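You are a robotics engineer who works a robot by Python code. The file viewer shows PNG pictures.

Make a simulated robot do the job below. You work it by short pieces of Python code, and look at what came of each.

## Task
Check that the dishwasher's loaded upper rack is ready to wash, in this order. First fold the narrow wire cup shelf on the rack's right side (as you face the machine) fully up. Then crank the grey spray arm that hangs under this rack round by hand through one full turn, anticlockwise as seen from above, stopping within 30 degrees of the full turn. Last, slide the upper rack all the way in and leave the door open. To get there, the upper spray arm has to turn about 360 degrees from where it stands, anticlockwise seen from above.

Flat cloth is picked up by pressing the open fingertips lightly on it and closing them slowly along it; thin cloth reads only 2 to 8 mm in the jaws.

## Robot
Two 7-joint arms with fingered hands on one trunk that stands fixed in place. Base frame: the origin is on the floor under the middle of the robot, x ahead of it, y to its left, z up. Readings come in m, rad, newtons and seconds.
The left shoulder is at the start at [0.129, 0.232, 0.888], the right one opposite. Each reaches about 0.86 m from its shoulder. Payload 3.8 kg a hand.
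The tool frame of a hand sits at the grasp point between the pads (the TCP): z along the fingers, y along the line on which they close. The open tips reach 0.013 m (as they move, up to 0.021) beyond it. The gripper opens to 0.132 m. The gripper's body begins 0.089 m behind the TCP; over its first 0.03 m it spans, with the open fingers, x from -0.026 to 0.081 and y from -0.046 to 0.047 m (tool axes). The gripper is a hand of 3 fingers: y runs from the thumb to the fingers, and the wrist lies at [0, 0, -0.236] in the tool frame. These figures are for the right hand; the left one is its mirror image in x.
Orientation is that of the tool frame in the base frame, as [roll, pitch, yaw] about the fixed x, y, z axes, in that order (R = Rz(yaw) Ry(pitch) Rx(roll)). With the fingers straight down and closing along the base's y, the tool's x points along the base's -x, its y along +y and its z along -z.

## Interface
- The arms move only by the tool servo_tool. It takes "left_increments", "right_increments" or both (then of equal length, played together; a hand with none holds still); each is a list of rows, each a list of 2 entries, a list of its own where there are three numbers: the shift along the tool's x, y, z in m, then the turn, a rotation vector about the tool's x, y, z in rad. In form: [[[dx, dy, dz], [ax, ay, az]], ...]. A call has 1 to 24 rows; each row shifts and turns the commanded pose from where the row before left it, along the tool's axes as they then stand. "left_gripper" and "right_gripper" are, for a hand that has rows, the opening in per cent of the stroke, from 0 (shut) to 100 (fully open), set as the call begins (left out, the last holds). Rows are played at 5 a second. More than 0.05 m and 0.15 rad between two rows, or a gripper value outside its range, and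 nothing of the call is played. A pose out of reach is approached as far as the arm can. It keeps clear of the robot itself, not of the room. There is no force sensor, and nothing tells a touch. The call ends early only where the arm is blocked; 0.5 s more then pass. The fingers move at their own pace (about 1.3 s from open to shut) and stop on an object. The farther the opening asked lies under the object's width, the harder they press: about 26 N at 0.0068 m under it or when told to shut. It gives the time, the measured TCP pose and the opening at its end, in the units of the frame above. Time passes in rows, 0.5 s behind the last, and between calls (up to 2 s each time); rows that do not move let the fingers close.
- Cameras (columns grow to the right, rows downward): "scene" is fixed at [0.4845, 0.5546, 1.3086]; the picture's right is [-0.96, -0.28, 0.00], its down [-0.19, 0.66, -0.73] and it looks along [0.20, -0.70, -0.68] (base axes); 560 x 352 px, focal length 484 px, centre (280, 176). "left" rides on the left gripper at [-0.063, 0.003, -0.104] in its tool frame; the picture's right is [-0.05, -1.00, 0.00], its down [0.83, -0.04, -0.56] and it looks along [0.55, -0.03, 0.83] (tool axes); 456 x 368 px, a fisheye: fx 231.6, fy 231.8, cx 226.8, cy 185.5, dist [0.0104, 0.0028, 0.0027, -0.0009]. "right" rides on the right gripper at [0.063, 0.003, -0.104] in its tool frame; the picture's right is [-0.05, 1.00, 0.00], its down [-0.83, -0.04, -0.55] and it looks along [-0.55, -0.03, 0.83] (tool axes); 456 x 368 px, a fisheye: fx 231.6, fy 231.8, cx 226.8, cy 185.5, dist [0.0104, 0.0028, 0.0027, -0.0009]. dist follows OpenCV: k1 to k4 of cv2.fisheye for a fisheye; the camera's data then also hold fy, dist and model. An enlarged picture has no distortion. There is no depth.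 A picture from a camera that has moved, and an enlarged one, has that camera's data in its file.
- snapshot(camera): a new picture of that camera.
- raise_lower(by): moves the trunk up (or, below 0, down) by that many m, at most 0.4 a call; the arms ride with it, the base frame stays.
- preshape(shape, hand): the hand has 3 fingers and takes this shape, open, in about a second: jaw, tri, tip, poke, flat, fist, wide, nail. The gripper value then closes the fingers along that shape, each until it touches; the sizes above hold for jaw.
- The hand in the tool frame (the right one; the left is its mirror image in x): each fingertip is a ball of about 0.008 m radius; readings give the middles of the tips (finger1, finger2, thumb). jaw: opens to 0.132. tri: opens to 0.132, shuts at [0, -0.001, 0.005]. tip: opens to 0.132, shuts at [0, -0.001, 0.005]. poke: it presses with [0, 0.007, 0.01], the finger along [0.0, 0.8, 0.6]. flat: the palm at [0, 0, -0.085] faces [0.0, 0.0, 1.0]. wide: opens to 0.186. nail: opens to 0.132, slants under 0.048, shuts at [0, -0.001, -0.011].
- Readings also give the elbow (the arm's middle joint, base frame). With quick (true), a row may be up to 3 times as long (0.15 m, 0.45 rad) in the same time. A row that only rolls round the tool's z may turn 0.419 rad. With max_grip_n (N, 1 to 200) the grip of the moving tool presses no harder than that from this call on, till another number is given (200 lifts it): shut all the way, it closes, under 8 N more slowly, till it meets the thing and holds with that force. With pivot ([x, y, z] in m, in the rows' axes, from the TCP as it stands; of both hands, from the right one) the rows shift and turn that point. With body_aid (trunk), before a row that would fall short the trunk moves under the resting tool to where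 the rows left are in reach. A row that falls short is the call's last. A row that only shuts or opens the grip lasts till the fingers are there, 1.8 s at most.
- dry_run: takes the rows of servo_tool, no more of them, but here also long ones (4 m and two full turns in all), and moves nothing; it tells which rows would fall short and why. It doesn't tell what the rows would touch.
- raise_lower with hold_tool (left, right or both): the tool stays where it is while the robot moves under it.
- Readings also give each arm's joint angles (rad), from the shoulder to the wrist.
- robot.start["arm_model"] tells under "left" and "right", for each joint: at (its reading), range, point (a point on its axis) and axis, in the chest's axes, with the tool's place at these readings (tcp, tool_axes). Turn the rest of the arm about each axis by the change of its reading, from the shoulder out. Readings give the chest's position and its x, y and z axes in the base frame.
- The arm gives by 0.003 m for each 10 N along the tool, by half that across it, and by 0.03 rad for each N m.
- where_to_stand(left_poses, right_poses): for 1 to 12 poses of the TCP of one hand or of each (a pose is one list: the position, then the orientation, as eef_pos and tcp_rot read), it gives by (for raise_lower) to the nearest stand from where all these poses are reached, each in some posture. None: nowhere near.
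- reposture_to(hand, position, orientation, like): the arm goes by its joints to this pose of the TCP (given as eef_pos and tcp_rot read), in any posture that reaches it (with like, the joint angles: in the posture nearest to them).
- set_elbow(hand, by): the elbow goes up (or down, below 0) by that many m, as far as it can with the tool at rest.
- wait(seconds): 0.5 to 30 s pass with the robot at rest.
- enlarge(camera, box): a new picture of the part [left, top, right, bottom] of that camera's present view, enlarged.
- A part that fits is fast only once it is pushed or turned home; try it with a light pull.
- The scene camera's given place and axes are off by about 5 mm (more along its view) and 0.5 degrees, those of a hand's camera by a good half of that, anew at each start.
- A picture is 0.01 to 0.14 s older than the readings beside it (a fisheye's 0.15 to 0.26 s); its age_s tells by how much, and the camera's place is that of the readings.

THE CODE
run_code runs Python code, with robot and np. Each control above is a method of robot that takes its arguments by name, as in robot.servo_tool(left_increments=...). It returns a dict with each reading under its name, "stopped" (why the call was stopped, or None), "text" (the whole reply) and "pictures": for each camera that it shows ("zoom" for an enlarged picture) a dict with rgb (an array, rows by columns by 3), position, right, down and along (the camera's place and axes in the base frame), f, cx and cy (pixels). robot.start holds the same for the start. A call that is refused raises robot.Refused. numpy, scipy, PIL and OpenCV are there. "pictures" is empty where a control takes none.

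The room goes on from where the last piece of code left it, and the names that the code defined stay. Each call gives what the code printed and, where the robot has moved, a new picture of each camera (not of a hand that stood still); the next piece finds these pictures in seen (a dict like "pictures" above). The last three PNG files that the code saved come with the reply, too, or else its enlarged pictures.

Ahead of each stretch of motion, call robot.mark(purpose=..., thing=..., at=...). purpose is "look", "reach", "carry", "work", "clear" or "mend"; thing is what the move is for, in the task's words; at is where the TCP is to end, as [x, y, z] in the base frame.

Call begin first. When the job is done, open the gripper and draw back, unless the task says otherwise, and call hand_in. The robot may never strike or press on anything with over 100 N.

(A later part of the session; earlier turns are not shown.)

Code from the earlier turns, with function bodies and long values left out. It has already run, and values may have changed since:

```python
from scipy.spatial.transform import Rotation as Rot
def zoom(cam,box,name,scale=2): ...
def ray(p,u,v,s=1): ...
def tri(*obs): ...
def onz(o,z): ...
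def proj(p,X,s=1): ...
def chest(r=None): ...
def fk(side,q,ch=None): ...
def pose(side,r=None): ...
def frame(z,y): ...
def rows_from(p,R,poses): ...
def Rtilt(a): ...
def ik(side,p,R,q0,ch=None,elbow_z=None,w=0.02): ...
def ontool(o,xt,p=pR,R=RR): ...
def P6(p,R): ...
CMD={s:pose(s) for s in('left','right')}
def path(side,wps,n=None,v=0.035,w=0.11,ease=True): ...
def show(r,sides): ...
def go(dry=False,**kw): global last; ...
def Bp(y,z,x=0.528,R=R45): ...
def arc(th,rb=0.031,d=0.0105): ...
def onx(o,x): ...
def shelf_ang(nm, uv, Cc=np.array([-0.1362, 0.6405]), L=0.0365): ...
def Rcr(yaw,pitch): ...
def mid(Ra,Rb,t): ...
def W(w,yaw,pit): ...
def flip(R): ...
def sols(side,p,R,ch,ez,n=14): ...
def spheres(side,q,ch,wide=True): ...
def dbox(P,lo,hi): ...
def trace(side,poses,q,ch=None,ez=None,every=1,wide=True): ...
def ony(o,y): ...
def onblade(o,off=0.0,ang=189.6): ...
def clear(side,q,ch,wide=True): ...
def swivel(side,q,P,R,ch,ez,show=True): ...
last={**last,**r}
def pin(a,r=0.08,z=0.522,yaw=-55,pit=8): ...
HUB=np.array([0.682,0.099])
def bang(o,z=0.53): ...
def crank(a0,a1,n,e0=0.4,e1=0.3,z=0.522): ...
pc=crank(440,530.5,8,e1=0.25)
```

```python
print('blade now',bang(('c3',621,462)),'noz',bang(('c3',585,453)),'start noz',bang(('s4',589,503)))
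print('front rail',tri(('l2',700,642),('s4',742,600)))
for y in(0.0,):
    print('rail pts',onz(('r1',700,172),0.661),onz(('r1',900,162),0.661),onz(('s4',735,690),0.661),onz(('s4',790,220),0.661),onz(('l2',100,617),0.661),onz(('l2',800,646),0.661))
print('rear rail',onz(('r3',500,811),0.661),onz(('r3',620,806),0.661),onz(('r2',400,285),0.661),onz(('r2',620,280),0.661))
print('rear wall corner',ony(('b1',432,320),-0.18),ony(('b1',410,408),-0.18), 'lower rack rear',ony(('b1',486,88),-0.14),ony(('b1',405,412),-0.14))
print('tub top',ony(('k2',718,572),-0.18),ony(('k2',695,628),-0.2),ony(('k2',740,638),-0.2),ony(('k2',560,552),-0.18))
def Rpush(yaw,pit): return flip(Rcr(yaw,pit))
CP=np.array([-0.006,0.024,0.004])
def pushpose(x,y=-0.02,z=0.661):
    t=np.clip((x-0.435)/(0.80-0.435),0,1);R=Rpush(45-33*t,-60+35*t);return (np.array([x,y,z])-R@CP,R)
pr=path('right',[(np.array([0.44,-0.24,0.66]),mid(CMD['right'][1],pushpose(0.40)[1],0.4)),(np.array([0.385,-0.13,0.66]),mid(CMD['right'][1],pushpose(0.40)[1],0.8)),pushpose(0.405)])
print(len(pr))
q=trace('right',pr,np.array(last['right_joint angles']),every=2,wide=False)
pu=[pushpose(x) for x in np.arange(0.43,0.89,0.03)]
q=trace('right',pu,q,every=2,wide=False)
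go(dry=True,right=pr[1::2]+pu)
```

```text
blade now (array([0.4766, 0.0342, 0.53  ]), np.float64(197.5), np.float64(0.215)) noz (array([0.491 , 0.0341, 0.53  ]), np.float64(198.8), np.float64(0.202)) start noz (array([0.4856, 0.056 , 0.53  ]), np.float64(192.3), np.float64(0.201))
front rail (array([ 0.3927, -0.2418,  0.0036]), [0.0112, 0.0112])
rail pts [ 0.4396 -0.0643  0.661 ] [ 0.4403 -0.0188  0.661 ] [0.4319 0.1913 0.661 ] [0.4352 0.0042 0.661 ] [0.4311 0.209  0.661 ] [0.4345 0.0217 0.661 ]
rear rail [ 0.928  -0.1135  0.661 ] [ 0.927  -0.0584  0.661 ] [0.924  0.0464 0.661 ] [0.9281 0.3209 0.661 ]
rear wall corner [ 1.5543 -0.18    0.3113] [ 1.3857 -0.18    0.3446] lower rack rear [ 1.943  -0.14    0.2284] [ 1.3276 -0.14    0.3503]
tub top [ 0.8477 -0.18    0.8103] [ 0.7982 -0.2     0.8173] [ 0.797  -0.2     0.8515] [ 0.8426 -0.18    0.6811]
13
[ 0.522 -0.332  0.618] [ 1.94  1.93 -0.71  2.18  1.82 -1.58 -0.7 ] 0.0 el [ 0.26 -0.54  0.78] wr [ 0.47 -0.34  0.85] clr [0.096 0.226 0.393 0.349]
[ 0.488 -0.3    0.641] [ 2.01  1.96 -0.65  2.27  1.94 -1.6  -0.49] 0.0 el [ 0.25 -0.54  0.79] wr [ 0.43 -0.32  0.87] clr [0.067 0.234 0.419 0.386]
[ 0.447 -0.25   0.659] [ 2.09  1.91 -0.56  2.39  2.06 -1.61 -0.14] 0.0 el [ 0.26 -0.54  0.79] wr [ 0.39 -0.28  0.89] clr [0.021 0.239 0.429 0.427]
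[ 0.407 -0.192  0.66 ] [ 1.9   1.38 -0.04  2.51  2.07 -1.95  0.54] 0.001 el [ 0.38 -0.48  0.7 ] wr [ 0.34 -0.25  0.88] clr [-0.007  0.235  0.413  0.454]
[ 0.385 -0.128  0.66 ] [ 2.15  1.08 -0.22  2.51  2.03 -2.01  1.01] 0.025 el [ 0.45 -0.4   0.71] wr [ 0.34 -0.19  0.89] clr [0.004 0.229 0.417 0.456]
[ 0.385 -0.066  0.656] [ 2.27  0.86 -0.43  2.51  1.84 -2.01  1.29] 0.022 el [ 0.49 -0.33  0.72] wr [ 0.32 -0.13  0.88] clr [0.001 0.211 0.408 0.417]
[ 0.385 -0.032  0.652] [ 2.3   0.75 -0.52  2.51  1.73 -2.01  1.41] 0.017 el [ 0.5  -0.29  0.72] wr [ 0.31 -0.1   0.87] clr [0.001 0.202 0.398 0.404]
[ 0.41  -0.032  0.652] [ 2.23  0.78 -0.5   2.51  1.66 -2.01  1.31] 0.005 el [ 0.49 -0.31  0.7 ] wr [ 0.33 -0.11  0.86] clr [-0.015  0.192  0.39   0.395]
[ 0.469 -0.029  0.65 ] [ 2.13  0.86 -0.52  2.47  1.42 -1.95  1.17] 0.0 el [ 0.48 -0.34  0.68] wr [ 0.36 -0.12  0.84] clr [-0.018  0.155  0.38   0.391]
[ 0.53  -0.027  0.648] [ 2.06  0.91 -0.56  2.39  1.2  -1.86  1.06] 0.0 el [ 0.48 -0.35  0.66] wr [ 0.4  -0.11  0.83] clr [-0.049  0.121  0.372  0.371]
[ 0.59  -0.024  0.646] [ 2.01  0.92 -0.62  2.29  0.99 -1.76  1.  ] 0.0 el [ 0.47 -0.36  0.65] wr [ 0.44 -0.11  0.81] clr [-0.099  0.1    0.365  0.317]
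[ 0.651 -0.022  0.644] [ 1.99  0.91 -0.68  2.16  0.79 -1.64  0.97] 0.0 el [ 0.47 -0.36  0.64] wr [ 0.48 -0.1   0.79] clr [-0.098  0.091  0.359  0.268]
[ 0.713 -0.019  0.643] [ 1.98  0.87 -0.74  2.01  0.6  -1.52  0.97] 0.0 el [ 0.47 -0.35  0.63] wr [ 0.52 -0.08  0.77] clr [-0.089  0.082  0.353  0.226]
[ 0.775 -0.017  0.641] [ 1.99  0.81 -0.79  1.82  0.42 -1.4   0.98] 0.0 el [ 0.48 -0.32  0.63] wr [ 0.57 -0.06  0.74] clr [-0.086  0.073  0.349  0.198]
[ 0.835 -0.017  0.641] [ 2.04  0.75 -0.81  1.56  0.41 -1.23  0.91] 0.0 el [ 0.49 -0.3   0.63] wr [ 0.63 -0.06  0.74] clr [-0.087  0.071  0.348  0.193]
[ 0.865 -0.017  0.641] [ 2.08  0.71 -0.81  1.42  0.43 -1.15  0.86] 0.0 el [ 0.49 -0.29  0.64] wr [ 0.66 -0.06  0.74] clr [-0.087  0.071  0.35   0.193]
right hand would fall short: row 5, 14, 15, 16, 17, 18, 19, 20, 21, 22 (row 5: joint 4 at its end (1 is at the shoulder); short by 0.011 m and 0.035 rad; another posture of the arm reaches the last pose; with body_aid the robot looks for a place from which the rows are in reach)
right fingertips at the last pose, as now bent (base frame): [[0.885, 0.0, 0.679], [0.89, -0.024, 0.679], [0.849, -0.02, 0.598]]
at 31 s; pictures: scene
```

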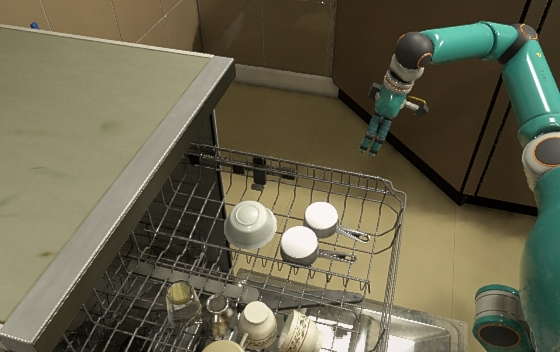

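```python
CPL=np.array([-0.004,-0.024,0.004])
def pushpose(x,y=0.25,z=0.661):
    t=np.clip((x-0.435)/(0.78-0.435),0,1);R=Rcr(-55+42*t,-24+4*t);return (np.array([x,y,z])-R@CPL,R)
sv=CMD['left']
pc1=path('left',[pin(150,r=0.095,z=0.517),W([0.37,0.47,0.43],-57,-2)])
print(len(pc1));q=trace('left',pc1,np.array(last['left_joint angles']),every=2)
CMD['left']=pc1[-1]
pc2=path('left',[W([0.275,0.51,0.52],-58,-10),W([0.265,0.48,0.66],-57,-20),pushpose(0.405)])
CMD['left']=sv
def tipclr(pp):
    return [ (p+R@np.array([0,-0.009,0.012])).round(3).tolist() for p,R in pp]
print(len(pc2));q=trace('left',pc2,q,every=1,wide=False);print(tipclr(pc2))
pu=[pushpose(x) for x in np.arange(0.43,0.90,0.03)]
q=trace('left',pu,q,every=2,wide=False)
go(dry=True,left=pc1[1::2]+pc2[1::2]+pu[::2])
print('torso edge',ony((seen['scene'],522,255),0.0),ony((seen['scene'],522,255),0.1))
```

```text
9
[0.618 0.101 0.421] [ 0.81  0.26  0.22  1.74 -1.34  0.92 -1.48] 0.0 el [0.19 0.3  0.37] wr [0.48 0.29 0.39] clr [0.059 0.026 0.095 0.153]
[0.608 0.15  0.419] [ 0.76  0.34  0.29  1.74 -1.28  0.99 -1.46] 0.0 el [0.18 0.33 0.38] wr [0.47 0.34 0.39] clr [0.059 0.026 0.093 0.165]
[0.58  0.202 0.419] [ 0.67  0.43  0.38  1.79 -1.22  1.07 -1.42] 0.0 el [0.15 0.36 0.39] wr [0.45 0.4  0.41] clr [0.055 0.022 0.093 0.196]
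[0.533 0.248 0.42 ] [ 0.54  0.48  0.48  1.86 -1.15  1.15 -1.41] 0.0 el [0.11 0.39 0.4 ] wr [0.4  0.45 0.42] clr [0.051 0.046 0.095 0.238]
[0.498 0.272 0.422] [ 0.44  0.49  0.55  1.9  -1.11  1.2  -1.41] 0.0 el [0.08 0.4  0.41] wr [0.37 0.47 0.43] clr [0.047 0.081 0.097 0.272]
11
[0.483 0.28  0.425] [ 0.39  0.49  0.58  1.93 -1.09  1.22 -1.4 ] 0.0 el [0.07 0.4  0.42] wr [0.36 0.48 0.44] clr [0.055 0.091 0.127 0.287]
[0.459 0.291 0.432] [ 0.32  0.5   0.63  1.98 -1.07  1.24 -1.39] 0.0 el [0.05 0.41 0.43] wr [0.33 0.49 0.45] clr [0.046 0.112 0.134 0.311]
[0.429 0.303 0.446] [ 0.23  0.5   0.7   2.05 -1.03  1.27 -1.37] 0.0 el [0.02 0.41 0.45] wr [0.3  0.5  0.47] clr [0.038 0.138 0.148 0.34 ]
[0.407 0.311 0.464] [ 0.16  0.52  0.77  2.12 -1.    1.29 -1.33] 0.0 el [-0.    0.42  0.46] wr [0.28 0.51 0.5 ] clr [0.04  0.158 0.166 0.362]
[0.396 0.313 0.486] [ 0.11  0.55  0.83  2.19 -0.99  1.28 -1.25] 0.0 el [-0.01  0.43  0.48] wr [0.27 0.51 0.53] clr [0.044 0.165 0.188 0.372]
[0.391 0.309 0.516] [ 0.06  0.6   0.91  2.29 -0.98  1.24 -1.13] 0.0 el [-0.02  0.44  0.5 ] wr [0.27 0.5  0.57] clr [0.048 0.17  0.219 0.378]
[0.387 0.301 0.552] [ 0.02  0.68  1.02  2.38 -0.96  1.2  -0.99] 0.0 el [-0.01  0.46  0.52] wr [0.26 0.49 0.62] clr [0.05  0.179 0.256 0.381]
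[0.386 0.292 0.585] [-0.01  0.76  1.13  2.46 -0.94  1.16 -0.84] 0.0 el [-0.01  0.49  0.54] wr [0.26 0.48 0.67] clr [0.047 0.182 0.29  0.381]
[0.388 0.279 0.612] [-0.03  0.85  1.22  2.51 -0.93  1.1  -0.69] 0.0 el [0.   0.5  0.56] wr [0.27 0.46 0.7 ] clr [0.036 0.179 0.317 0.38 ]
[0.391 0.267 0.63 ] [-1.02  1.08  1.52  2.51 -0.08  0.61 -1.61] 0.006 el [-0.    0.51  0.82] wr [0.27 0.45 0.72] clr [0.025 0.177 0.336 0.374]
[0.394 0.259 0.641] [-0.94  1.09  1.57  2.51 -0.2   0.62 -1.41] 0.01 el [-0.    0.52  0.81] wr [0.28 0.45 0.74] clr [0.018 0.176 0.348 0.368]
[[0.49, 0.269, 0.433], [0.466, 0.28, 0.44], [0.436, 0.292, 0.453], [0.414, 0.3, 0.471], [0.403, 0.301, 0.492], [0.398, 0.297, 0.522], [0.394, 0.289, 0.557], [0.394, 0.28, 0.589], [0.396, 0.267, 0.616], [0.4, 0.255, 0.634], [0.402, 0.247, 0.644]]
[0.419 0.259 0.641] [-0.96  1.17  1.6   2.51 -0.21  0.53 -1.38] 0.0 el [0.02 0.53 0.81] wr [0.3  0.44 0.74] clr [-0.     0.158  0.347  0.351]
[0.478 0.257 0.641] [-1.05  1.34  1.68  2.46 -0.21  0.31 -1.3 ] 0.0 el [0.07 0.54 0.82] wr [0.33 0.42 0.73] clr [-0.031  0.121  0.347  0.306]
[0.538 0.255 0.64 ] [-1.15  1.5   1.8   2.39 -0.68  0.1  -0.76] 0.0 el [0.13 0.55 0.82] wr [0.37 0.4  0.73] clr [-0.067  0.089  0.346  0.257]
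[0.597 0.254 0.64 ] [-0.72  1.69  1.5   2.3  -2.04  0.28  0.64] 0.0 el [0.18 0.56 0.77] wr [0.41 0.38 0.73] clr [-0.088  0.069  0.346  0.205]
[0.657 0.252 0.64 ] [-0.62  1.87  1.42  2.18 -2.41  0.4   1.07] 0.0 el [0.24 0.54 0.77] wr [0.46 0.35 0.73] clr [-0.091  0.066  0.345  0.16 ]
[0.717 0.25  0.64 ] [-0.64  2.05  1.43  2.03 -2.57  0.52  1.29] 0.0 el [0.29 0.52 0.77] wr [0.51 0.32 0.72] clr [-0.096  0.065  0.345  0.126]
[0.777 0.249 0.64 ] [-0.65  2.22  1.44  1.83 -2.61  0.58  1.37] 0.0 el [0.34 0.49 0.77] wr [0.56 0.3  0.72] clr [-0.097  0.064  0.345  0.08 ]
[0.837 0.249 0.64 ] [-0.64  2.37  1.4   1.54 -2.5   0.45  1.27] 0.0 el [0.37 0.46 0.77] wr [0.62 0.3  0.72] clr [-0.097  0.064  0.345  0.027]
[0.867 0.249 0.64 ] [-0.62  2.46  1.36  1.38 -2.4   0.38  1.19] 0.0 el [0.39 0.44 0.77] wr [0.65 0.3  0.72] clr [-0.097  0.064  0.347  0.011]
left hand would fall short: row 9 (row 9: joint 4 at its end (1 is at the shoulder); short by 0.023 m and 0.017 rad; another posture of the arm reaches the last pose; with body_aid the robot looks for a place from which the rows are in reach)
left fingertips at the last pose, as now bent (base frame): [[0.796, 0.272, 0.551], [0.791, 0.248, 0.551], [0.857, 0.245, 0.742]]
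torso edge [0.253  0.     0.7033] [0.2947 0.1    0.8125]
at 31 s; pictures: scene
```

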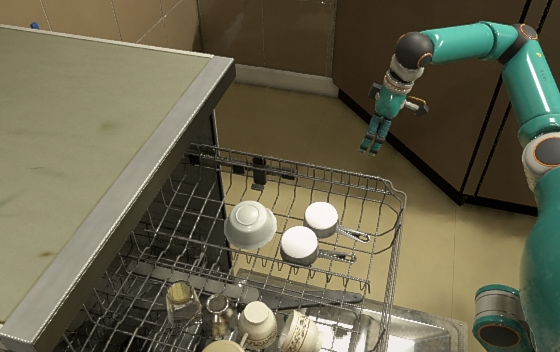

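```python
def pushpose(x,y=0.255,z=0.661):
    t=np.clip((x-0.435)/(0.78-0.435),0,1);R=Rcr(-43+30*t,-20+3*t);return (np.array([x,y,z])-R@CPL,R)
UP=0.20
pre=pushpose(0.398);pre=(pre[0]-[0,0,UP],pre[1])
sv=CMD['left']
pc1=path('left',[pin(150,r=0.095,z=0.516),W([0.43,0.39,0.415],-53,2)],n=6)
q=trace('left',pc1,np.array(last['left_joint angles']),every=2)
CMD['left']=pc1[-1]
pc2=path('left',[W([0.30,0.425,0.47],-47,-11),pre],n=9)
CMD['left']=sv
q=trace('left',pc2,q,every=2,wide=False)
chup=(np.array([0.075,0,0.91]),Rot.from_euler('y',38.3,degrees=True).as_matrix())
pu=[pushpose(x) for x in np.arange(0.398,0.91,0.03)]
q=trace('left',pu,q,chup,every=2,wide=False)
go(dry=True,left=pc1+pc2)
for pp in(pc1,pc1+pc2): print(np.linalg.norm(np.array(rows_from(*CMD['left'],pp)),axis=2).max(0))
print(robot.where_to_stand(left_poses=[P6(*x) for x in pu[::2]])['text'])
```

```text
[0.618 0.1   0.421] [ 0.81  0.26  0.22  1.74 -1.34  0.92 -1.48] 0.0 el [0.19 0.3  0.37] wr [0.48 0.29 0.39] clr [0.059 0.026 0.095 0.153]
[0.608 0.148 0.418] [ 0.76  0.33  0.29  1.76 -1.29  0.97 -1.46] 0.0 el [0.17 0.32 0.38] wr [0.47 0.34 0.39] clr [0.06  0.027 0.092 0.165]
[0.581 0.191 0.421] [ 0.65  0.39  0.36  1.85 -1.28  1.   -1.39] 0.0 el [0.14 0.35 0.38] wr [0.44 0.38 0.41] clr [0.053 0.02  0.096 0.196]
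[0.572 0.202 0.423] [ 0.62  0.41  0.38  1.87 -1.27  1.   -1.37] 0.0 el [0.13 0.36 0.39] wr [0.43 0.39 0.41] clr [0.05  0.017 0.098 0.206]
[0.562 0.209 0.423] [ 0.59  0.42  0.39  1.91 -1.28  1.   -1.35] 0.0 el [0.12 0.36 0.39] wr [0.42 0.4  0.42] clr [0.06  0.027 0.125 0.207]
[0.52  0.235 0.424] [ 0.43  0.44  0.46  2.05 -1.3   0.99 -1.28] 0.0 el [0.07 0.38 0.41] wr [0.37 0.42 0.44] clr [0.055 0.04  0.125 0.253]
[0.47  0.254 0.425] [ 0.25  0.43  0.53  2.2  -1.34  0.98 -1.21] 0.0 el [0.02 0.39 0.43] wr [0.31 0.43 0.46] clr [0.049 0.077 0.127 0.308]
[0.418 0.259 0.431] [ 0.06  0.39  0.59  2.38 -1.41  0.96 -1.12] 0.0 el [-0.04  0.38  0.47] wr [0.26 0.42 0.5 ] clr [0.051 0.113 0.135 0.367]
[0.387 0.26  0.44 ] [-0.06  0.36  0.63  2.49 -1.44  0.96 -1.07] 0.0 el [-0.07  0.37  0.49] wr [0.22 0.41 0.52] clr [0.065 0.135 0.145 0.395]
[0.387 0.26  0.64 ] [-0.    0.43  0.55  2.41 -1.57  0.98 -0.91] 0.0 el [-0.07  0.39  0.66] wr [0.22 0.41 0.72] clr [0.052 0.184 0.345 0.395]
[0.446 0.26  0.64 ] [ 0.18  0.49  0.48  2.32 -1.71  0.96 -0.77] 0.0 el [-0.01  0.4   0.63] wr [0.28 0.41 0.72] clr [-0.005  0.14   0.345  0.338]
[0.506 0.259 0.64 ] [ 0.35  0.48  0.42  2.24 -1.91  0.94 -0.62] 0.0 el [0.05 0.39 0.61] wr [0.33 0.39 0.72] clr [-0.04   0.101  0.344  0.282]
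[0.566 0.257 0.64 ] [ 0.52  0.45  0.36  2.14 -2.1   0.93 -0.52] 0.0 el [0.1  0.38 0.6 ] wr [0.37 0.37 0.72] clr [-0.08   0.071  0.34   0.228]
[0.626 0.256 0.639] [ 0.68  0.41  0.32  2.01 -2.27  0.91 -0.45] 0.0 el [0.15 0.35 0.59] wr [0.42 0.35 0.71] clr [-0.097  0.062  0.322  0.179]
[0.686 0.255 0.639] [ 0.84  0.36  0.3   1.85 -2.43  0.87 -0.4 ] 0.0 el [0.2  0.33 0.6 ] wr [0.47 0.33 0.71] clr [-0.099  0.061  0.32   0.139]
[0.746 0.254 0.639] [ 1.    0.32  0.3   1.66 -2.58  0.8  -0.37] 0.0 el [0.25 0.3  0.61] wr [0.53 0.31 0.71] clr [-0.103  0.06   0.332  0.107]
[0.807 0.254 0.639] [ 1.16  0.34  0.29  1.4  -2.6   0.7  -0.4 ] 0.0 el [0.3  0.29 0.63] wr [0.59 0.3  0.71] clr [-0.103  0.06   0.343  0.053]
[0.867 0.254 0.639] [ 1.36  0.4   0.26  1.04 -2.5   0.56 -0.52] 0.0 el [0.35 0.29 0.68] wr [0.65 0.3  0.71] clr [-0.103  0.06   0.346  0.007]
[0.897 0.254 0.639] [ 1.48  0.43  0.24  0.8  -2.37  0.47 -0.66] 0.0 el [0.38 0.28 0.71] wr [0.68 0.3  0.71] clr [-0.103  0.06   0.351  0.004]
every row is in reach
left fingertips at the last pose, as now bent (base frame): [[0.363, 0.299, 0.349], [0.346, 0.282, 0.349], [0.402, 0.246, 0.54]]
[0.02657338 0.03056233]
[0.02811505 0.06383069]
by: 0.2
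at 31 s; pictures: scene
```

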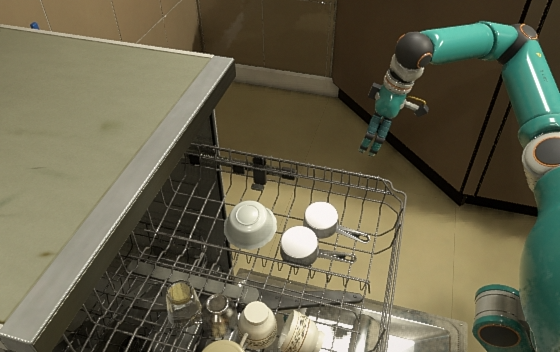

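```python
def pushpose(x,y=0.26,z=0.661):
    t=np.clip((x-0.435)/(0.78-0.435),0,1);R=Rcr(-43+37*t,-20+3*t);return (np.array([x,y,z])-R@CPL,R)
pc1=path('left',[pin(150,r=0.095,z=0.516),W([0.43,0.39,0.415],-53,2)],n=5)
robot.mark(purpose='clear',thing='upper spray arm',at=pc1[-1][0].round(3).tolist())
r=go(left=pc1)
zoom('scene',[230,230,470,352],'c4')
```

```text
t 32.7 stopped None
left [0.5743 0.2    0.4235] err [ 0.0024 -0.0016  0.0003] 0.009 open 0.1844 elbow [0.1349, 0.3561, 0.3858] q [0.627, 0.407, 0.379, 1.873, -1.272, 1.0, -1.381]
  tips [[-0.0114, 0.1008, -0.0122], [0.0122, 0.1007, -0.0118], [0.0002, -0.1008, -0.0149]] [[0.579, 0.214, 0.3224], [0.5605, 0.1994, 0.3223], [0.5622, 0.2144, 0.5236]]
c4 (352, 560, 3) {'position': array([0.4845, 0.5546, 1.3086]), 'right': array([-0.9599, -0.2803,  0.    ]), 'down': array([-0.1913,  0.6552, -0.7308]), 'along': array([ 0.2049, -0.7015, -0.6825]), 'f': 1128.3, 'cx': 116.7, 'cy': -58.7, 'age_s': 0.033}
at 33 s; pictures: scene, left, c4.png
```

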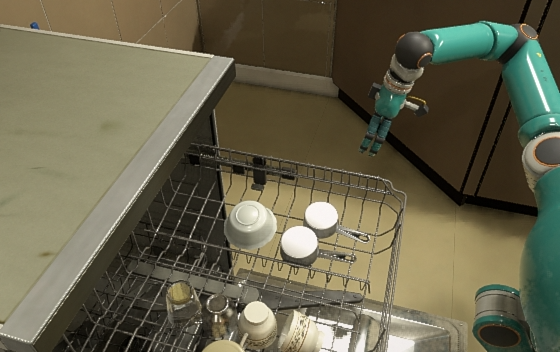

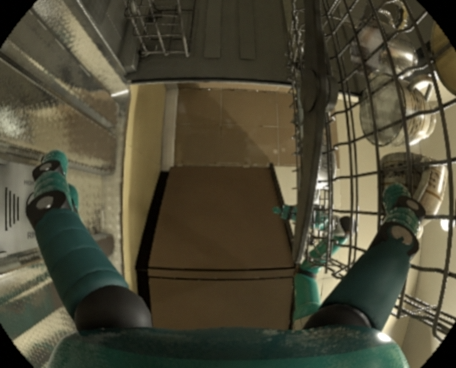

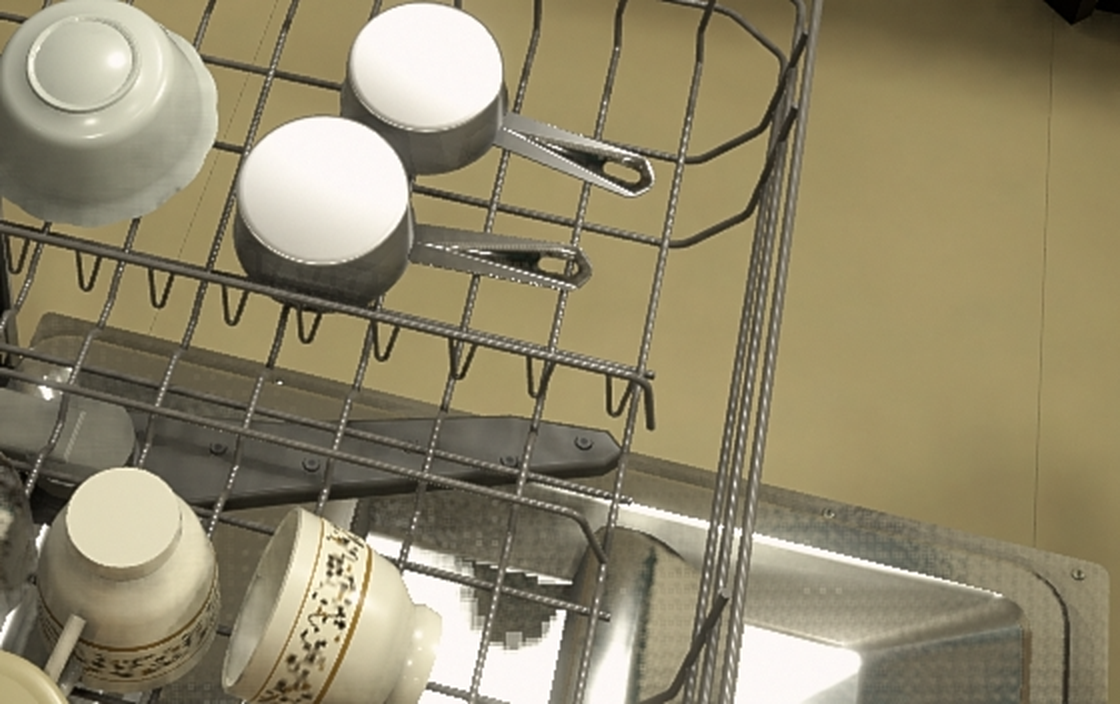

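```python
print(bang(('c4',584,442)))
pre=pushpose(0.398);pre=(pre[0]-[0,0,0.213],pre[1])
pc2=path('left',[W([0.30,0.425,0.46],-47,-11),pre],n=8)
go(dry=True,left=pc2)
robot.mark(purpose='reach',thing='upper rack',at=(pre[0]+[0,0,0.2]).round(3).tolist())
r=go(left=pc2,left_gripper=0)
```

```text
(array([0.4923, 0.0292, 0.53  ]), np.float64(200.2), np.float64(0.202))
every row is in reach
left fingertips at the last pose, as now bent (base frame): [[0.363, 0.304, 0.336], [0.347, 0.287, 0.336], [0.402, 0.251, 0.527]]
t 34.8 stopped None
left [0.389  0.2634 0.4285] err [ 0.0025 -0.0018  0.0017] 0.008 open 0.1321 elbow [-0.0696, 0.3699, 0.4874] q [-0.049, 0.356, 0.606, 2.445, -1.422, 0.951, -1.127]
  tips [[-0.0117, 0.0726, 0.0046], [0.012, 0.0721, 0.0051], [0.0003, -0.0767, 0.0027]] [[0.3825, 0.2859, 0.3586], [0.3668, 0.2682, 0.3588], [0.4093, 0.2436, 0.4998]]
at 35 s; pictures: scene, left
```

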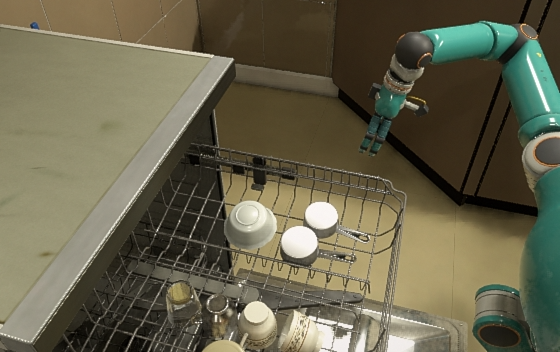

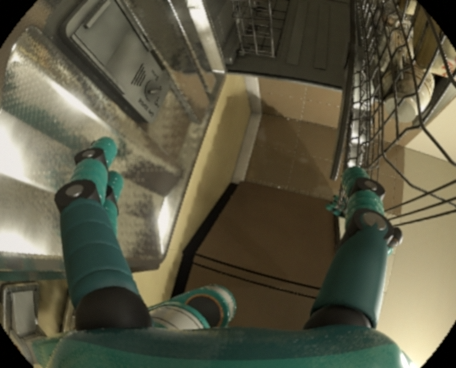

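```python
print(r['text'])
```

```text
time: 34.8
left_eef_pos: [0.389, 0.2634, 0.4285]
left_tcp_rot: [-1.914, 0.005, -2.322]
left_opening: 0.1321
left_shape: wide
left_fingertips: [[-0.0117, 0.0726, 0.0046], [0.012, 0.0721, 0.0051], [0.0003, -0.0767, 0.0027]]
left_joint angles: [-0.049, 0.356, 0.606, 2.445, -1.422, 0.951, -1.127]
left_elbow: [-0.0696, 0.3699, 0.4874]
right_eef_pos: [0.5307, -0.3396, 0.611]
right_tcp_rot: [-3.138, 0.239, 3.139]
right_opening: 0.0737
right_shape: jaw
right_fingertips: [[0.0123, 0.0437, 0.0065], [-0.0121, 0.044, 0.0062], [0.0001, -0.0462, 0.0034]]
right_joint angles: [1.927, 1.927, -0.728, 2.155, 1.784, -1.571, -0.75]
right_elbow: [0.2586, -0.5374, 0.7812]
left joints allow a turn about the tool's z of: [1.92, -6.283]
trunk travel left (down, up): [0.001, 0.483]
chest position: [0.1306, 0.0002, 0.7099]
chest axes: [[0.6749, 0.0, -0.7379], [0.0, 1.0, 0.0], [0.7379, 0.0001, 0.6749]]
at 35 s; pictures: none, as the robot has not moved
```

```python
r=robot.preshape(shape='fist',hand='left');last={**last,**r};show(r,['left'])
```

```text
t 38.5 stopped None
left [0.3892 0.2635 0.4285] err [ 0.0027 -0.0017  0.0017] 0.007 open 0.0001 elbow [-0.0696, 0.3699, 0.4874] q [-0.049, 0.356, 0.606, 2.445, -1.424, 0.951, -1.126]
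  tips [[-0.012, -0.0349, -0.0759], [0.012, -0.0335, -0.0751], [-0.0008, 0.0059, -0.0044]] [[0.3536, 0.3128, 0.487], [0.3374, 0.2951, 0.4853], [0.3853, 0.2683, 0.4244]]
at 38 s; pictures: scene, left
```

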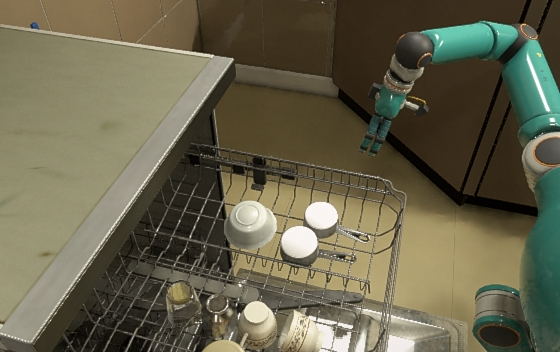

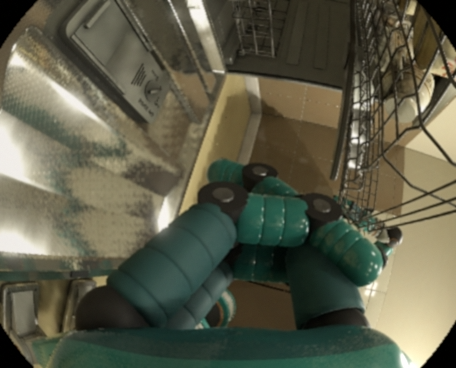

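```python
pL,RL=pose('left');P=seen['left']
print('thumb distal',ontool((P,259,170),-0.0105,pL,RL),'finger mid',ontool((P,223,194),-0.023,pL,RL),'finger distal',ontool((P,321,205),-0.022,pL,RL))
robot.mark(purpose='reach',thing='upper rack',at=[0.389,0.263,0.634])
r=robot.raise_lower(by=0.205);last={**last,**r}
for s in CMD: CMD[s]=pose(s)
show(r,['left','right']);print(r['chest position'],r['chest axes'])
zoom('left',[150,40,370,250],'p1')
```

```text
thumb distal [-0.0105 -0.0113 -0.0176] finger mid [-0.023   0.0047 -0.054 ] finger distal [-0.022  -0.0238 -0.0562]
t 41.4 stopped None
left [0.3876 0.2653 0.6309] err [0. 0. 0.] 0.0 open 0.0001 elbow [-0.0715, 0.4284, 0.6876] q [-0.077, 0.565, 0.463, 2.365, -1.499, 0.806, -0.974]
  tips [[-0.0129, -0.0343, -0.0767], [0.012, -0.0335, -0.0751], [0.0002, 0.0053, -0.0048]] [[0.3519, 0.3158, 0.6892], [0.3358, 0.2968, 0.6878], [0.3829, 0.2695, 0.6275]]
right [ 0.5307 -0.3397  0.8162] err [0. 0. 0.] 0.0 open 0.0737 elbow [0.2724, -0.5197, 0.9248] q [1.531, 1.576, -0.377, 1.946, 1.595, -1.796, -0.792]
  tips [[0.0123, 0.0437, 0.0065], [-0.0121, 0.044, 0.0062], [0.0001, -0.0462, 0.0034]] [[0.5204, -0.296, 0.8069], [0.5441, -0.2957, 0.813], [0.5313, -0.3859, 0.8129]]
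[0.0735, 0.0008, 0.9111] [[0.7889, 0.0, -0.6145], [0.0, 1.0, 0.0], [0.6145, 0.0, 0.7889]]
p1 (456, 456, 3) {'position': array([0.3569, 0.3784, 0.6622]), 'right': array([ 0.2819, -0.1946,  0.9395]), 'down': array([-0.9381, -0.2615,  0.2273]), 'along': array([ 0.2015, -0.9454, -0.2563]), 'f': 369.8, 'cx': 146.9, 'cy': 324.0, 'age_s': 0.219}
at 41 s; pictures: scene, right, left, p1.png
```

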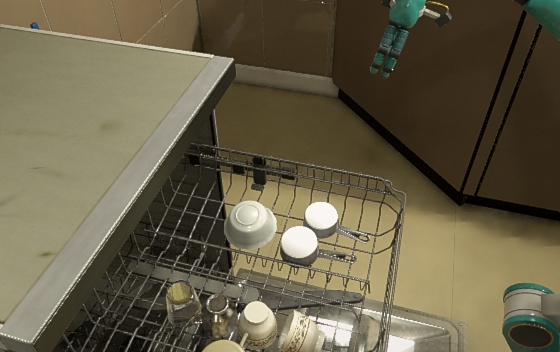

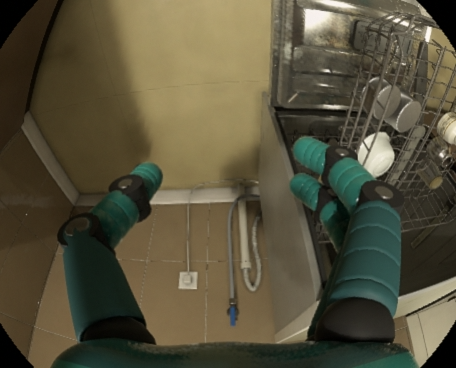

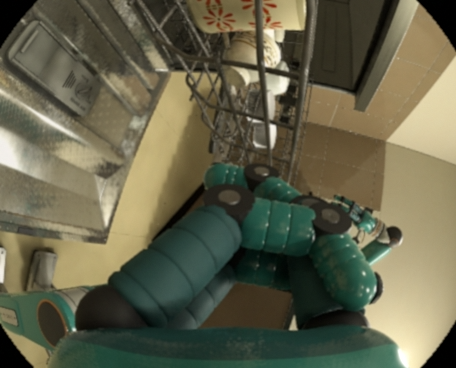

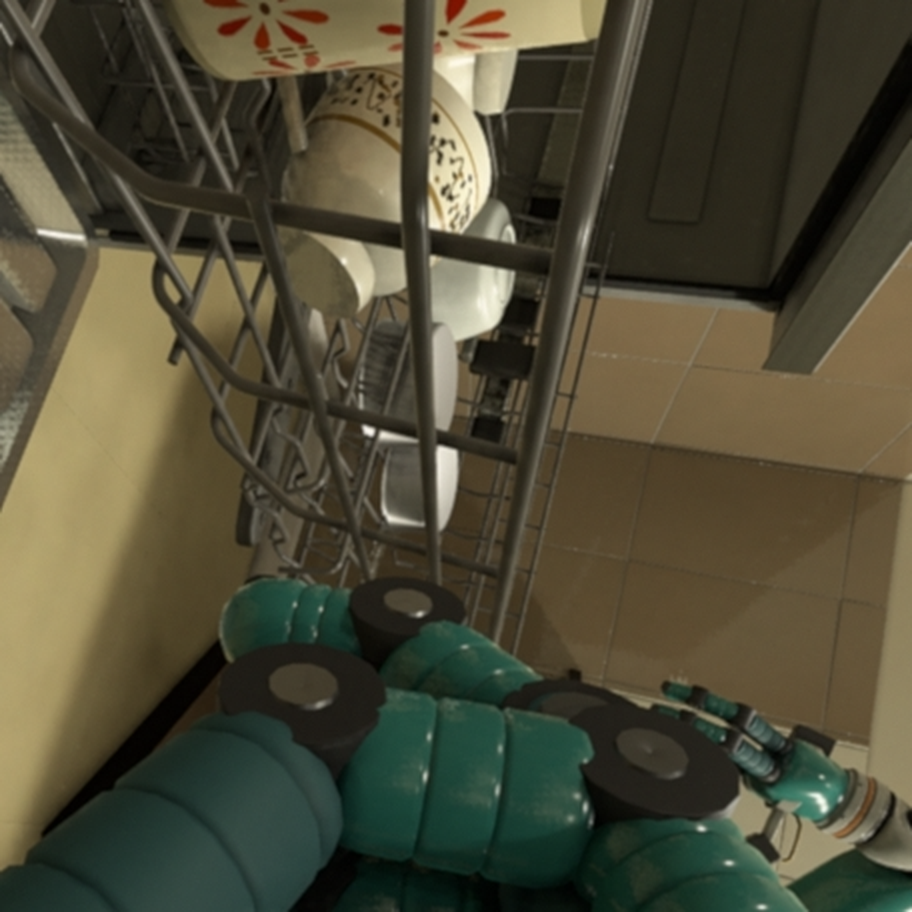

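```python
pL,RL=pose('left')
for nm,uv,xt in(('thumb distal',(407,602),-0.0105),('thumb mid',(565,705),-0.012)):
    t=ontool(('p1',*uv),xt,pL,RL);print(nm,t,(pL+RL@t).round(4))
print('tip',proj('p1',pL+RL@np.array(last['left_fingertips'][2])))
print('vertical wire tops',tri(('p1',548,262),('l3',625,582)),tri(('p1',515,455),('l3',890,598)))
for nm,uv,x in(('top',(545,360),0.431),('second',(422,330),0.436),('third',(297,340),0.441)): print(nm,onx(('p1',*uv),x))
print('counter corner',tri(('p1',768,368),('k2',695,628)),'tub corner',tri(('p1',775,295),('k2',718,572)))
```

```text
thumb distal [-0.0105 -0.014  -0.0141] [0.3885 0.2787 0.6489]
thumb mid [-0.012  -0.0287 -0.0384] [0.3763 0.2919 0.671 ]
tip [268.7153628  624.75879072]
vertical wire tops (array([0.4503, 0.2446, 0.6547]), [0.0201, 0.0201]) (array([0.4522, 0.1723, 0.6566]), [0.019, 0.019])
top [0.431  0.2768 0.6592]
second [0.436  0.2736 0.639 ]
third [0.441  0.2599 0.613 ]
counter corner (array([ 0.8013, -0.2064,  0.8183]), [0.0, 0.0]) tub corner (array([ 0.8498, -0.1825,  0.8092]), [0.0016, 0.0016])
at 41 s; pictures: none, as the robot has not moved
```

```python
CPL=np.array([-0.004,-0.015,-0.001])
def pushpose(x,y=0.262,z=0.660):
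    t=np.clip((x-0.435)/(0.78-0.435),0,1);R=Rcr(-43+37*t,-20+3*t);return (np.array([x,y,z])-R@CPL,R)
xs=[0.412,0.425,0.436,0.449,0.467,0.49]+list(np.arange(0.517,0.79,0.027))+[0.808,0.824,0.835]
pu=[pushpose(x) for x in xs];pu[0]=pushpose(0.408,z=0.655)
print(len(pu),np.round(xs,3),CMD['left'][0],pu[0][0],pu[1][0])
q=trace('left',pu,np.array(last['left_joint angles']),every=4,wide=False)
go(dry=True,left=pu+[pushpose(0.87),pushpose(0.9)])
```

```text
20 [0.412 0.425 0.436 0.449 0.467 0.49  0.517 0.544 0.571 0.598 0.625 0.652
 0.679 0.706 0.733 0.76  0.787 0.808 0.824 0.835] [0.3876 0.2653 0.6309] [0.40220719 0.26193257 0.64056259] [0.41920719 0.26193257 0.64556259]
[0.402 0.262 0.641] [-0.03  0.61  0.46  2.37 -1.55  0.8  -0.88] 0.0 el [-0.06  0.44  0.68] wr [0.24 0.41 0.72] clr [0.038 0.173 0.345 0.38 ]
[0.461 0.262 0.646] [ 0.15  0.66  0.4   2.3  -1.73  0.78 -0.67] 0.0 el [0.   0.45 0.66] wr [0.29 0.4  0.73] clr [-0.019  0.135  0.35   0.323]
[0.566 0.26  0.645] [ 0.47  0.56  0.29  2.16 -2.17  0.82 -0.36] 0.0 el [0.09 0.41 0.62] wr [0.37 0.37 0.72] clr [-0.078  0.077  0.35   0.226]
[0.674 0.259 0.645] [ 0.79  0.41  0.24  1.92 -2.54  0.84 -0.22] 0.0 el [0.19 0.34 0.6 ] wr [0.46 0.32 0.72] clr [-0.095  0.067  0.324  0.14 ]
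[0.783 0.258 0.645] [ 1.11  0.22  0.34  1.55 -2.86  0.74 -0.25] 0.0 el [0.28 0.26 0.62] wr [0.56 0.28 0.71] clr [-0.097  0.066  0.344  0.086]
[0.831 0.258 0.645] [ 1.25  0.27  0.34  1.31 -2.84  0.65 -0.28] 0.0 el [0.32 0.26 0.65] wr [0.61 0.28 0.71] clr [-0.097  0.066  0.349  0.042]
every row is in reach
left fingertips at the last pose, as now bent (base frame): [[0.834, 0.279, 0.7], [0.833, 0.255, 0.7], [0.89, 0.261, 0.642]]
at 41 s; pictures: scene
```

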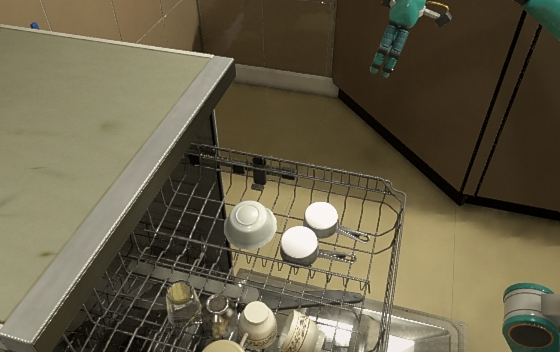

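```python
def pushpose(x,y=0.262,z=0.660):
    t=np.clip((x-0.435)/(0.78-0.435),0,1);R=Rcr(-43+29*t,-20+3*t);return (np.array([x,y,z])-R@CPL,R)
pu=[pushpose(0.408,z=0.655)]+[pushpose(x) for x in(0.424,0.435,0.446,0.456)]
robot.mark(purpose='work',thing='upper rack',at=pu[-1][0].round(3).tolist())
r=go(left=pu)
zoom('left',[150,90,370,250],'p2')
```

```text
t 42.9 stopped None
left [0.4492 0.2605 0.647 ] err [-0.001  -0.0012  0.0015] 0.008 open 0.0001 elbow [-0.0083, 0.4513, 0.6689] q [0.112, 0.674, 0.41, 2.316, -1.672, 0.775, -0.705]
  tips [[-0.0129, -0.0343, -0.0767], [0.012, -0.0335, -0.0751], [-0.0008, 0.0056, -0.0054]] [[0.4121, 0.31, 0.7053], [0.3967, 0.2904, 0.7041], [0.4444, 0.2657, 0.6436]]
p2 (456, 456, 3) {'position': array([0.4142, 0.3731, 0.6788]), 'right': array([ 0.2951, -0.1796,  0.9385]), 'down': array([-0.9263, -0.2944,  0.235 ]), 'along': array([ 0.234 , -0.9387, -0.2533]), 'f': 406.6, 'cx': 148.1, 'cy': 263.6, 'age_s': 0.202}
at 43 s; pictures: scene, left, p2.png
```

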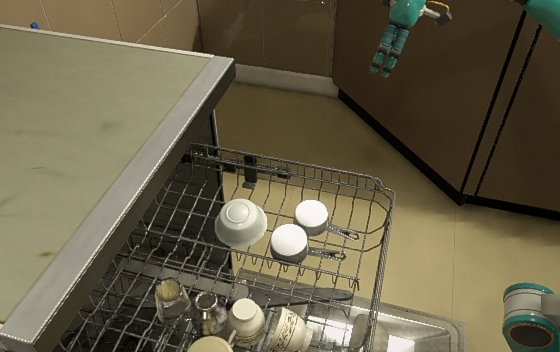

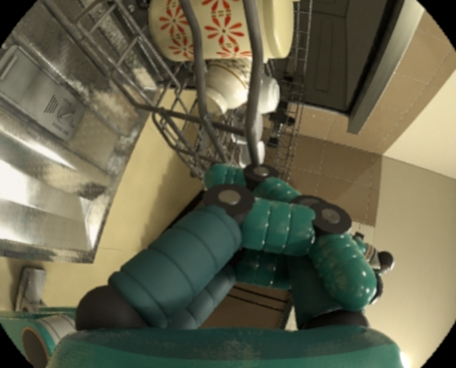

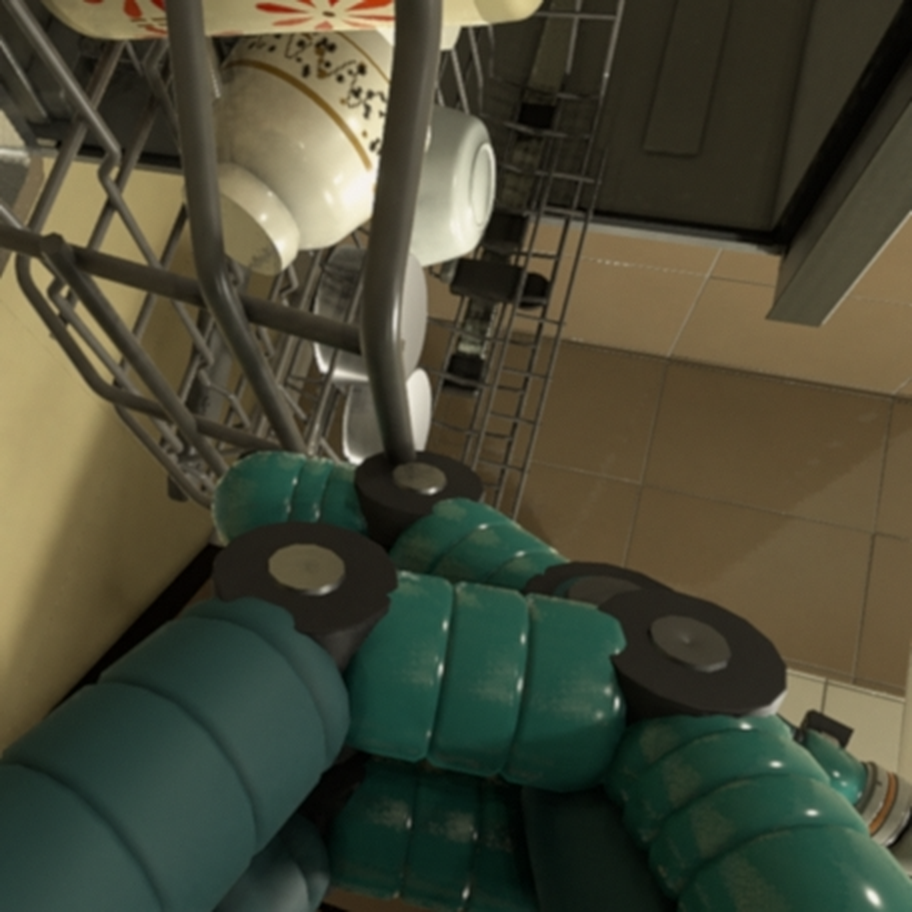

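```python
xs=[0.467,0.484,0.506]+list(np.arange(0.531,0.79,0.0255))+[0.808,0.825,0.837]
pu=[pushpose(x) for x in xs];print(np.round(xs,3))
robot.mark(purpose='work',thing='upper rack',at=pu[-1][0].round(3).tolist())
r=go(left=pu)
zoom('left',[130,20,380,250],'p3')
zoom('scene',[80,120,280,330],'p4')
zoom('right',[280,100,456,330],'p5')
```

```text
[0.467 0.484 0.506 0.531 0.556 0.582 0.607 0.633 0.658 0.684 0.709 0.735
 0.76  0.786 0.808 0.825 0.837]
t 46.7 stopped None
left [0.8335 0.2602 0.6455] err [0.0008 0.0013 0.0001] 0.009 open 0.0001 elbow [0.3166, 0.3251, 0.6609] q [1.218, 0.492, 0.12, 1.248, -2.498, 0.585, -0.298]
  tips [[-0.012, -0.0329, -0.0764], [0.012, -0.0335, -0.0751], [0.0, 0.0071, -0.0046]] [[0.7745, 0.2871, 0.699], [0.7702, 0.2635, 0.6993], [0.8272, 0.2617, 0.64]]
p3 (456, 456, 3) {'position': array([0.7486, 0.3459, 0.6723]), 'right': array([ 0.2946, -0.0139,  0.9555]), 'down': array([-0.7015, -0.6823,  0.2063]), 'along': array([ 0.6491, -0.731 , -0.2107]), 'f': 301.5, 'cx': 162.9, 'cy': 335.3, 'age_s': 0.211}
p4 (352, 560, 3) {'position': array([0.4845, 0.5546, 1.3086]), 'right': array([-0.9599, -0.2803,  0.    ]), 'down': array([-0.1913,  0.6552, -0.7308]), 'along': array([ 0.2049, -0.7015, -0.6825]), 'f': 810.5, 'cx': 447.6, 'cy': 93.9, 'age_s': 0.021}
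p5 (456, 456, 3) {'position': array([ 0.4448, -0.3367,  0.9022]), 'right': array([0.053 , 0.9985, 0.0121]), 'down': array([ 0.6733, -0.0447,  0.738 ]), 'along': array([ 0.7375, -0.0309, -0.6747]), 'f': 166.6, 'cx': 98.6, 'cy': 98.6, 'age_s': 0.178}
at 47 s; pictures: scene, left, p3.png, p4.png, p5.png
```

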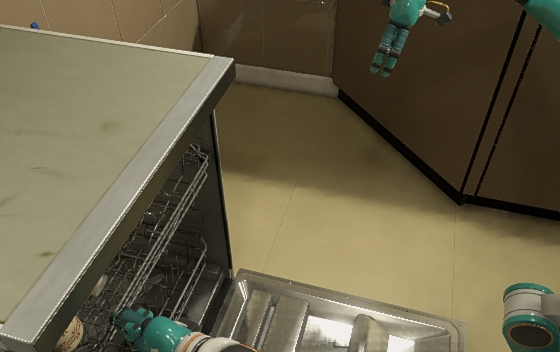

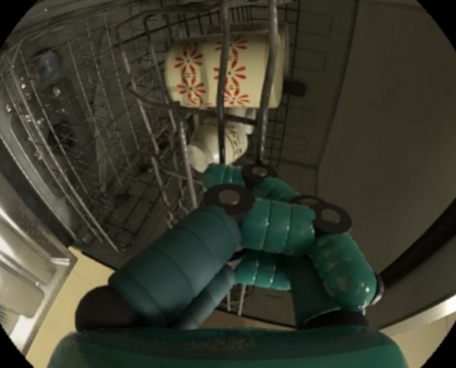

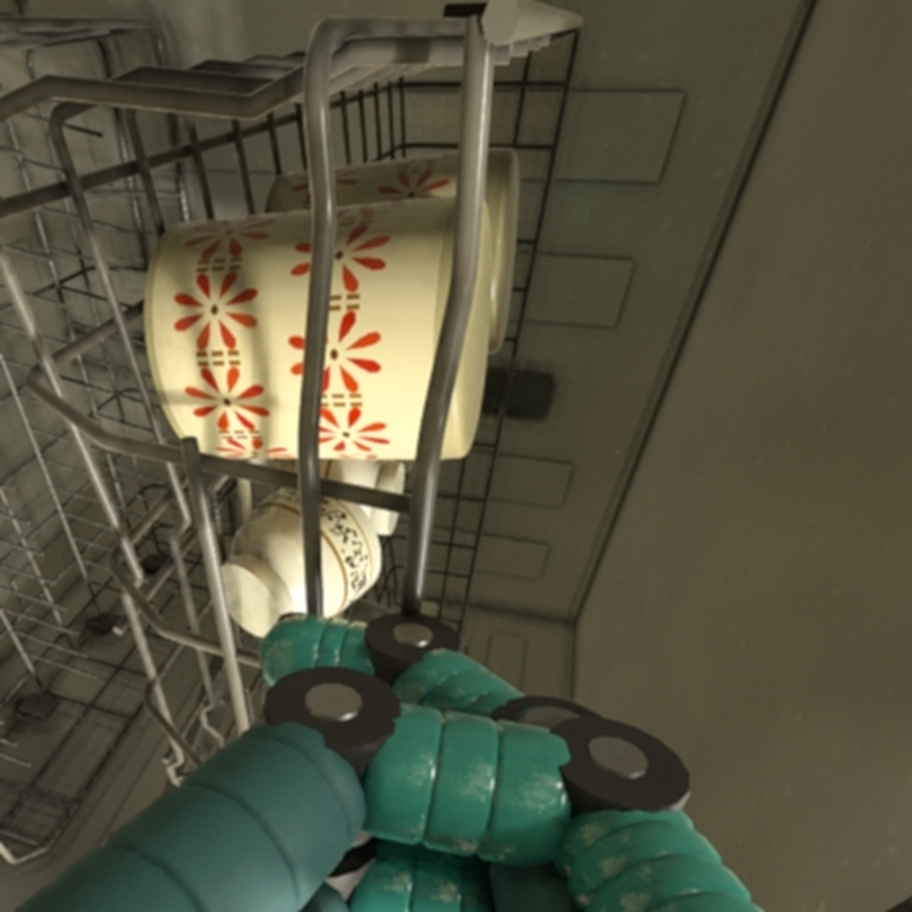

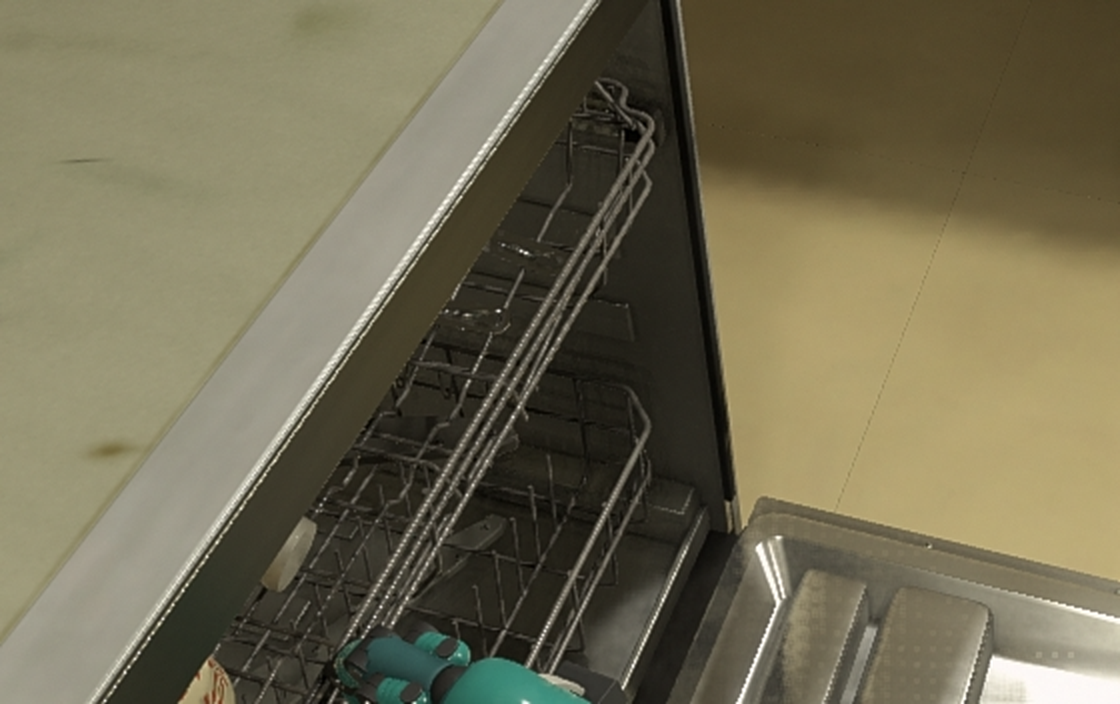

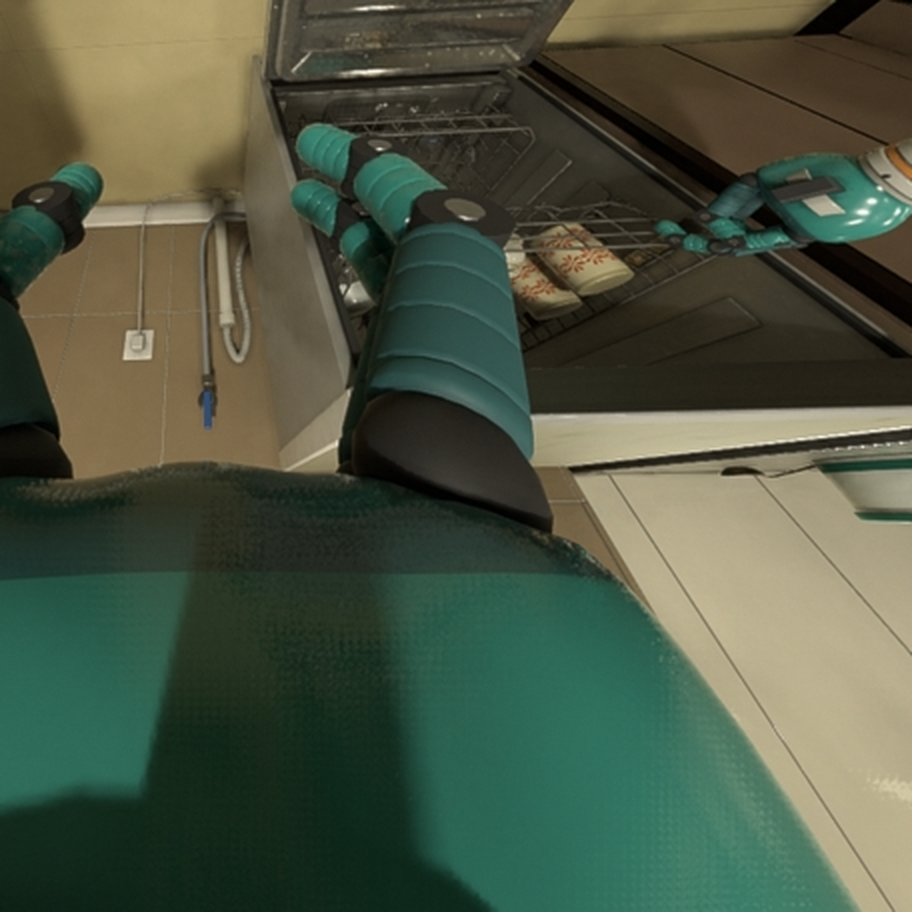

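```python
print('upper front corner',onz(('p4',652,122),0.662),onz(('p4',500,378),0.661),'(start: )',onz(('s2',1025,350),0.662))
print('lower rack front',tri(('p4',647,432),('lr',424,730)),onz(('p4',560,600),0.345))
print('rear wall top corner',ony(('p3',577,624),-0.182),'rear rail corner',ony(('p3',578,30),0.345))
print('ceiling edge',onz(('p3',700,280),0.81),onz(('p3',790,60),0.81))
```

```text
upper front corner [ 0.8382 -0.1252  0.662 ] [0.836  0.0854 0.661 ] (start: ) [ 0.4379 -0.1265  0.662 ]
lower rack front (array([ 0.8772, -0.124 ,  0.3478]), [0.0007, 0.0007]) [0.8787 0.0251 0.345 ]
rear wall top corner [ 1.3869 -0.182   0.8039] rear rail corner [0.8685 0.345  0.6698]
ceiling edge [1.464  0.1807 0.81  ] [1.4422 0.3239 0.81  ]
at 47 s; pictures: none, as the robot has not moved
```

```python
pu=[pushpose(x) for x in(0.848,0.860,0.870,0.878)]
robot.mark(purpose='work',thing='upper rack',at=pu[-1][0].round(3).tolist())
r=go(left=pu)
zoom('scene',[160,130,260,200],'q1')
```

```text
t 48.0 stopped None
left [0.8677 0.2612 0.6488] err [-0.006   0.0023  0.0034] 0.009 open 0.0001 elbow [0.3504, 0.3169, 0.6926] q [1.346, 0.518, 0.068, 1.019, -2.379, 0.494, -0.407]
  tips [[-0.012, -0.0329, -0.0764], [0.012, -0.0335, -0.0751], [-0.0004, 0.0098, -0.0084]] [[0.8086, 0.2883, 0.702], [0.8042, 0.2646, 0.7023], [0.8573, 0.2642, 0.6418]]
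q1 (352, 560, 3) {'position': array([0.4845, 0.5546, 1.3086]), 'right': array([-0.9599, -0.2803,  0.    ]), 'down': array([-0.1913,  0.6552, -0.7308]), 'along': array([ 0.2049, -0.7015, -0.6825]), 'f': 2431.6, 'cx': 632.0, 'cy': 231.3, 'age_s': 0.035}
at 48 s; pictures: scene, left, q1.png
```

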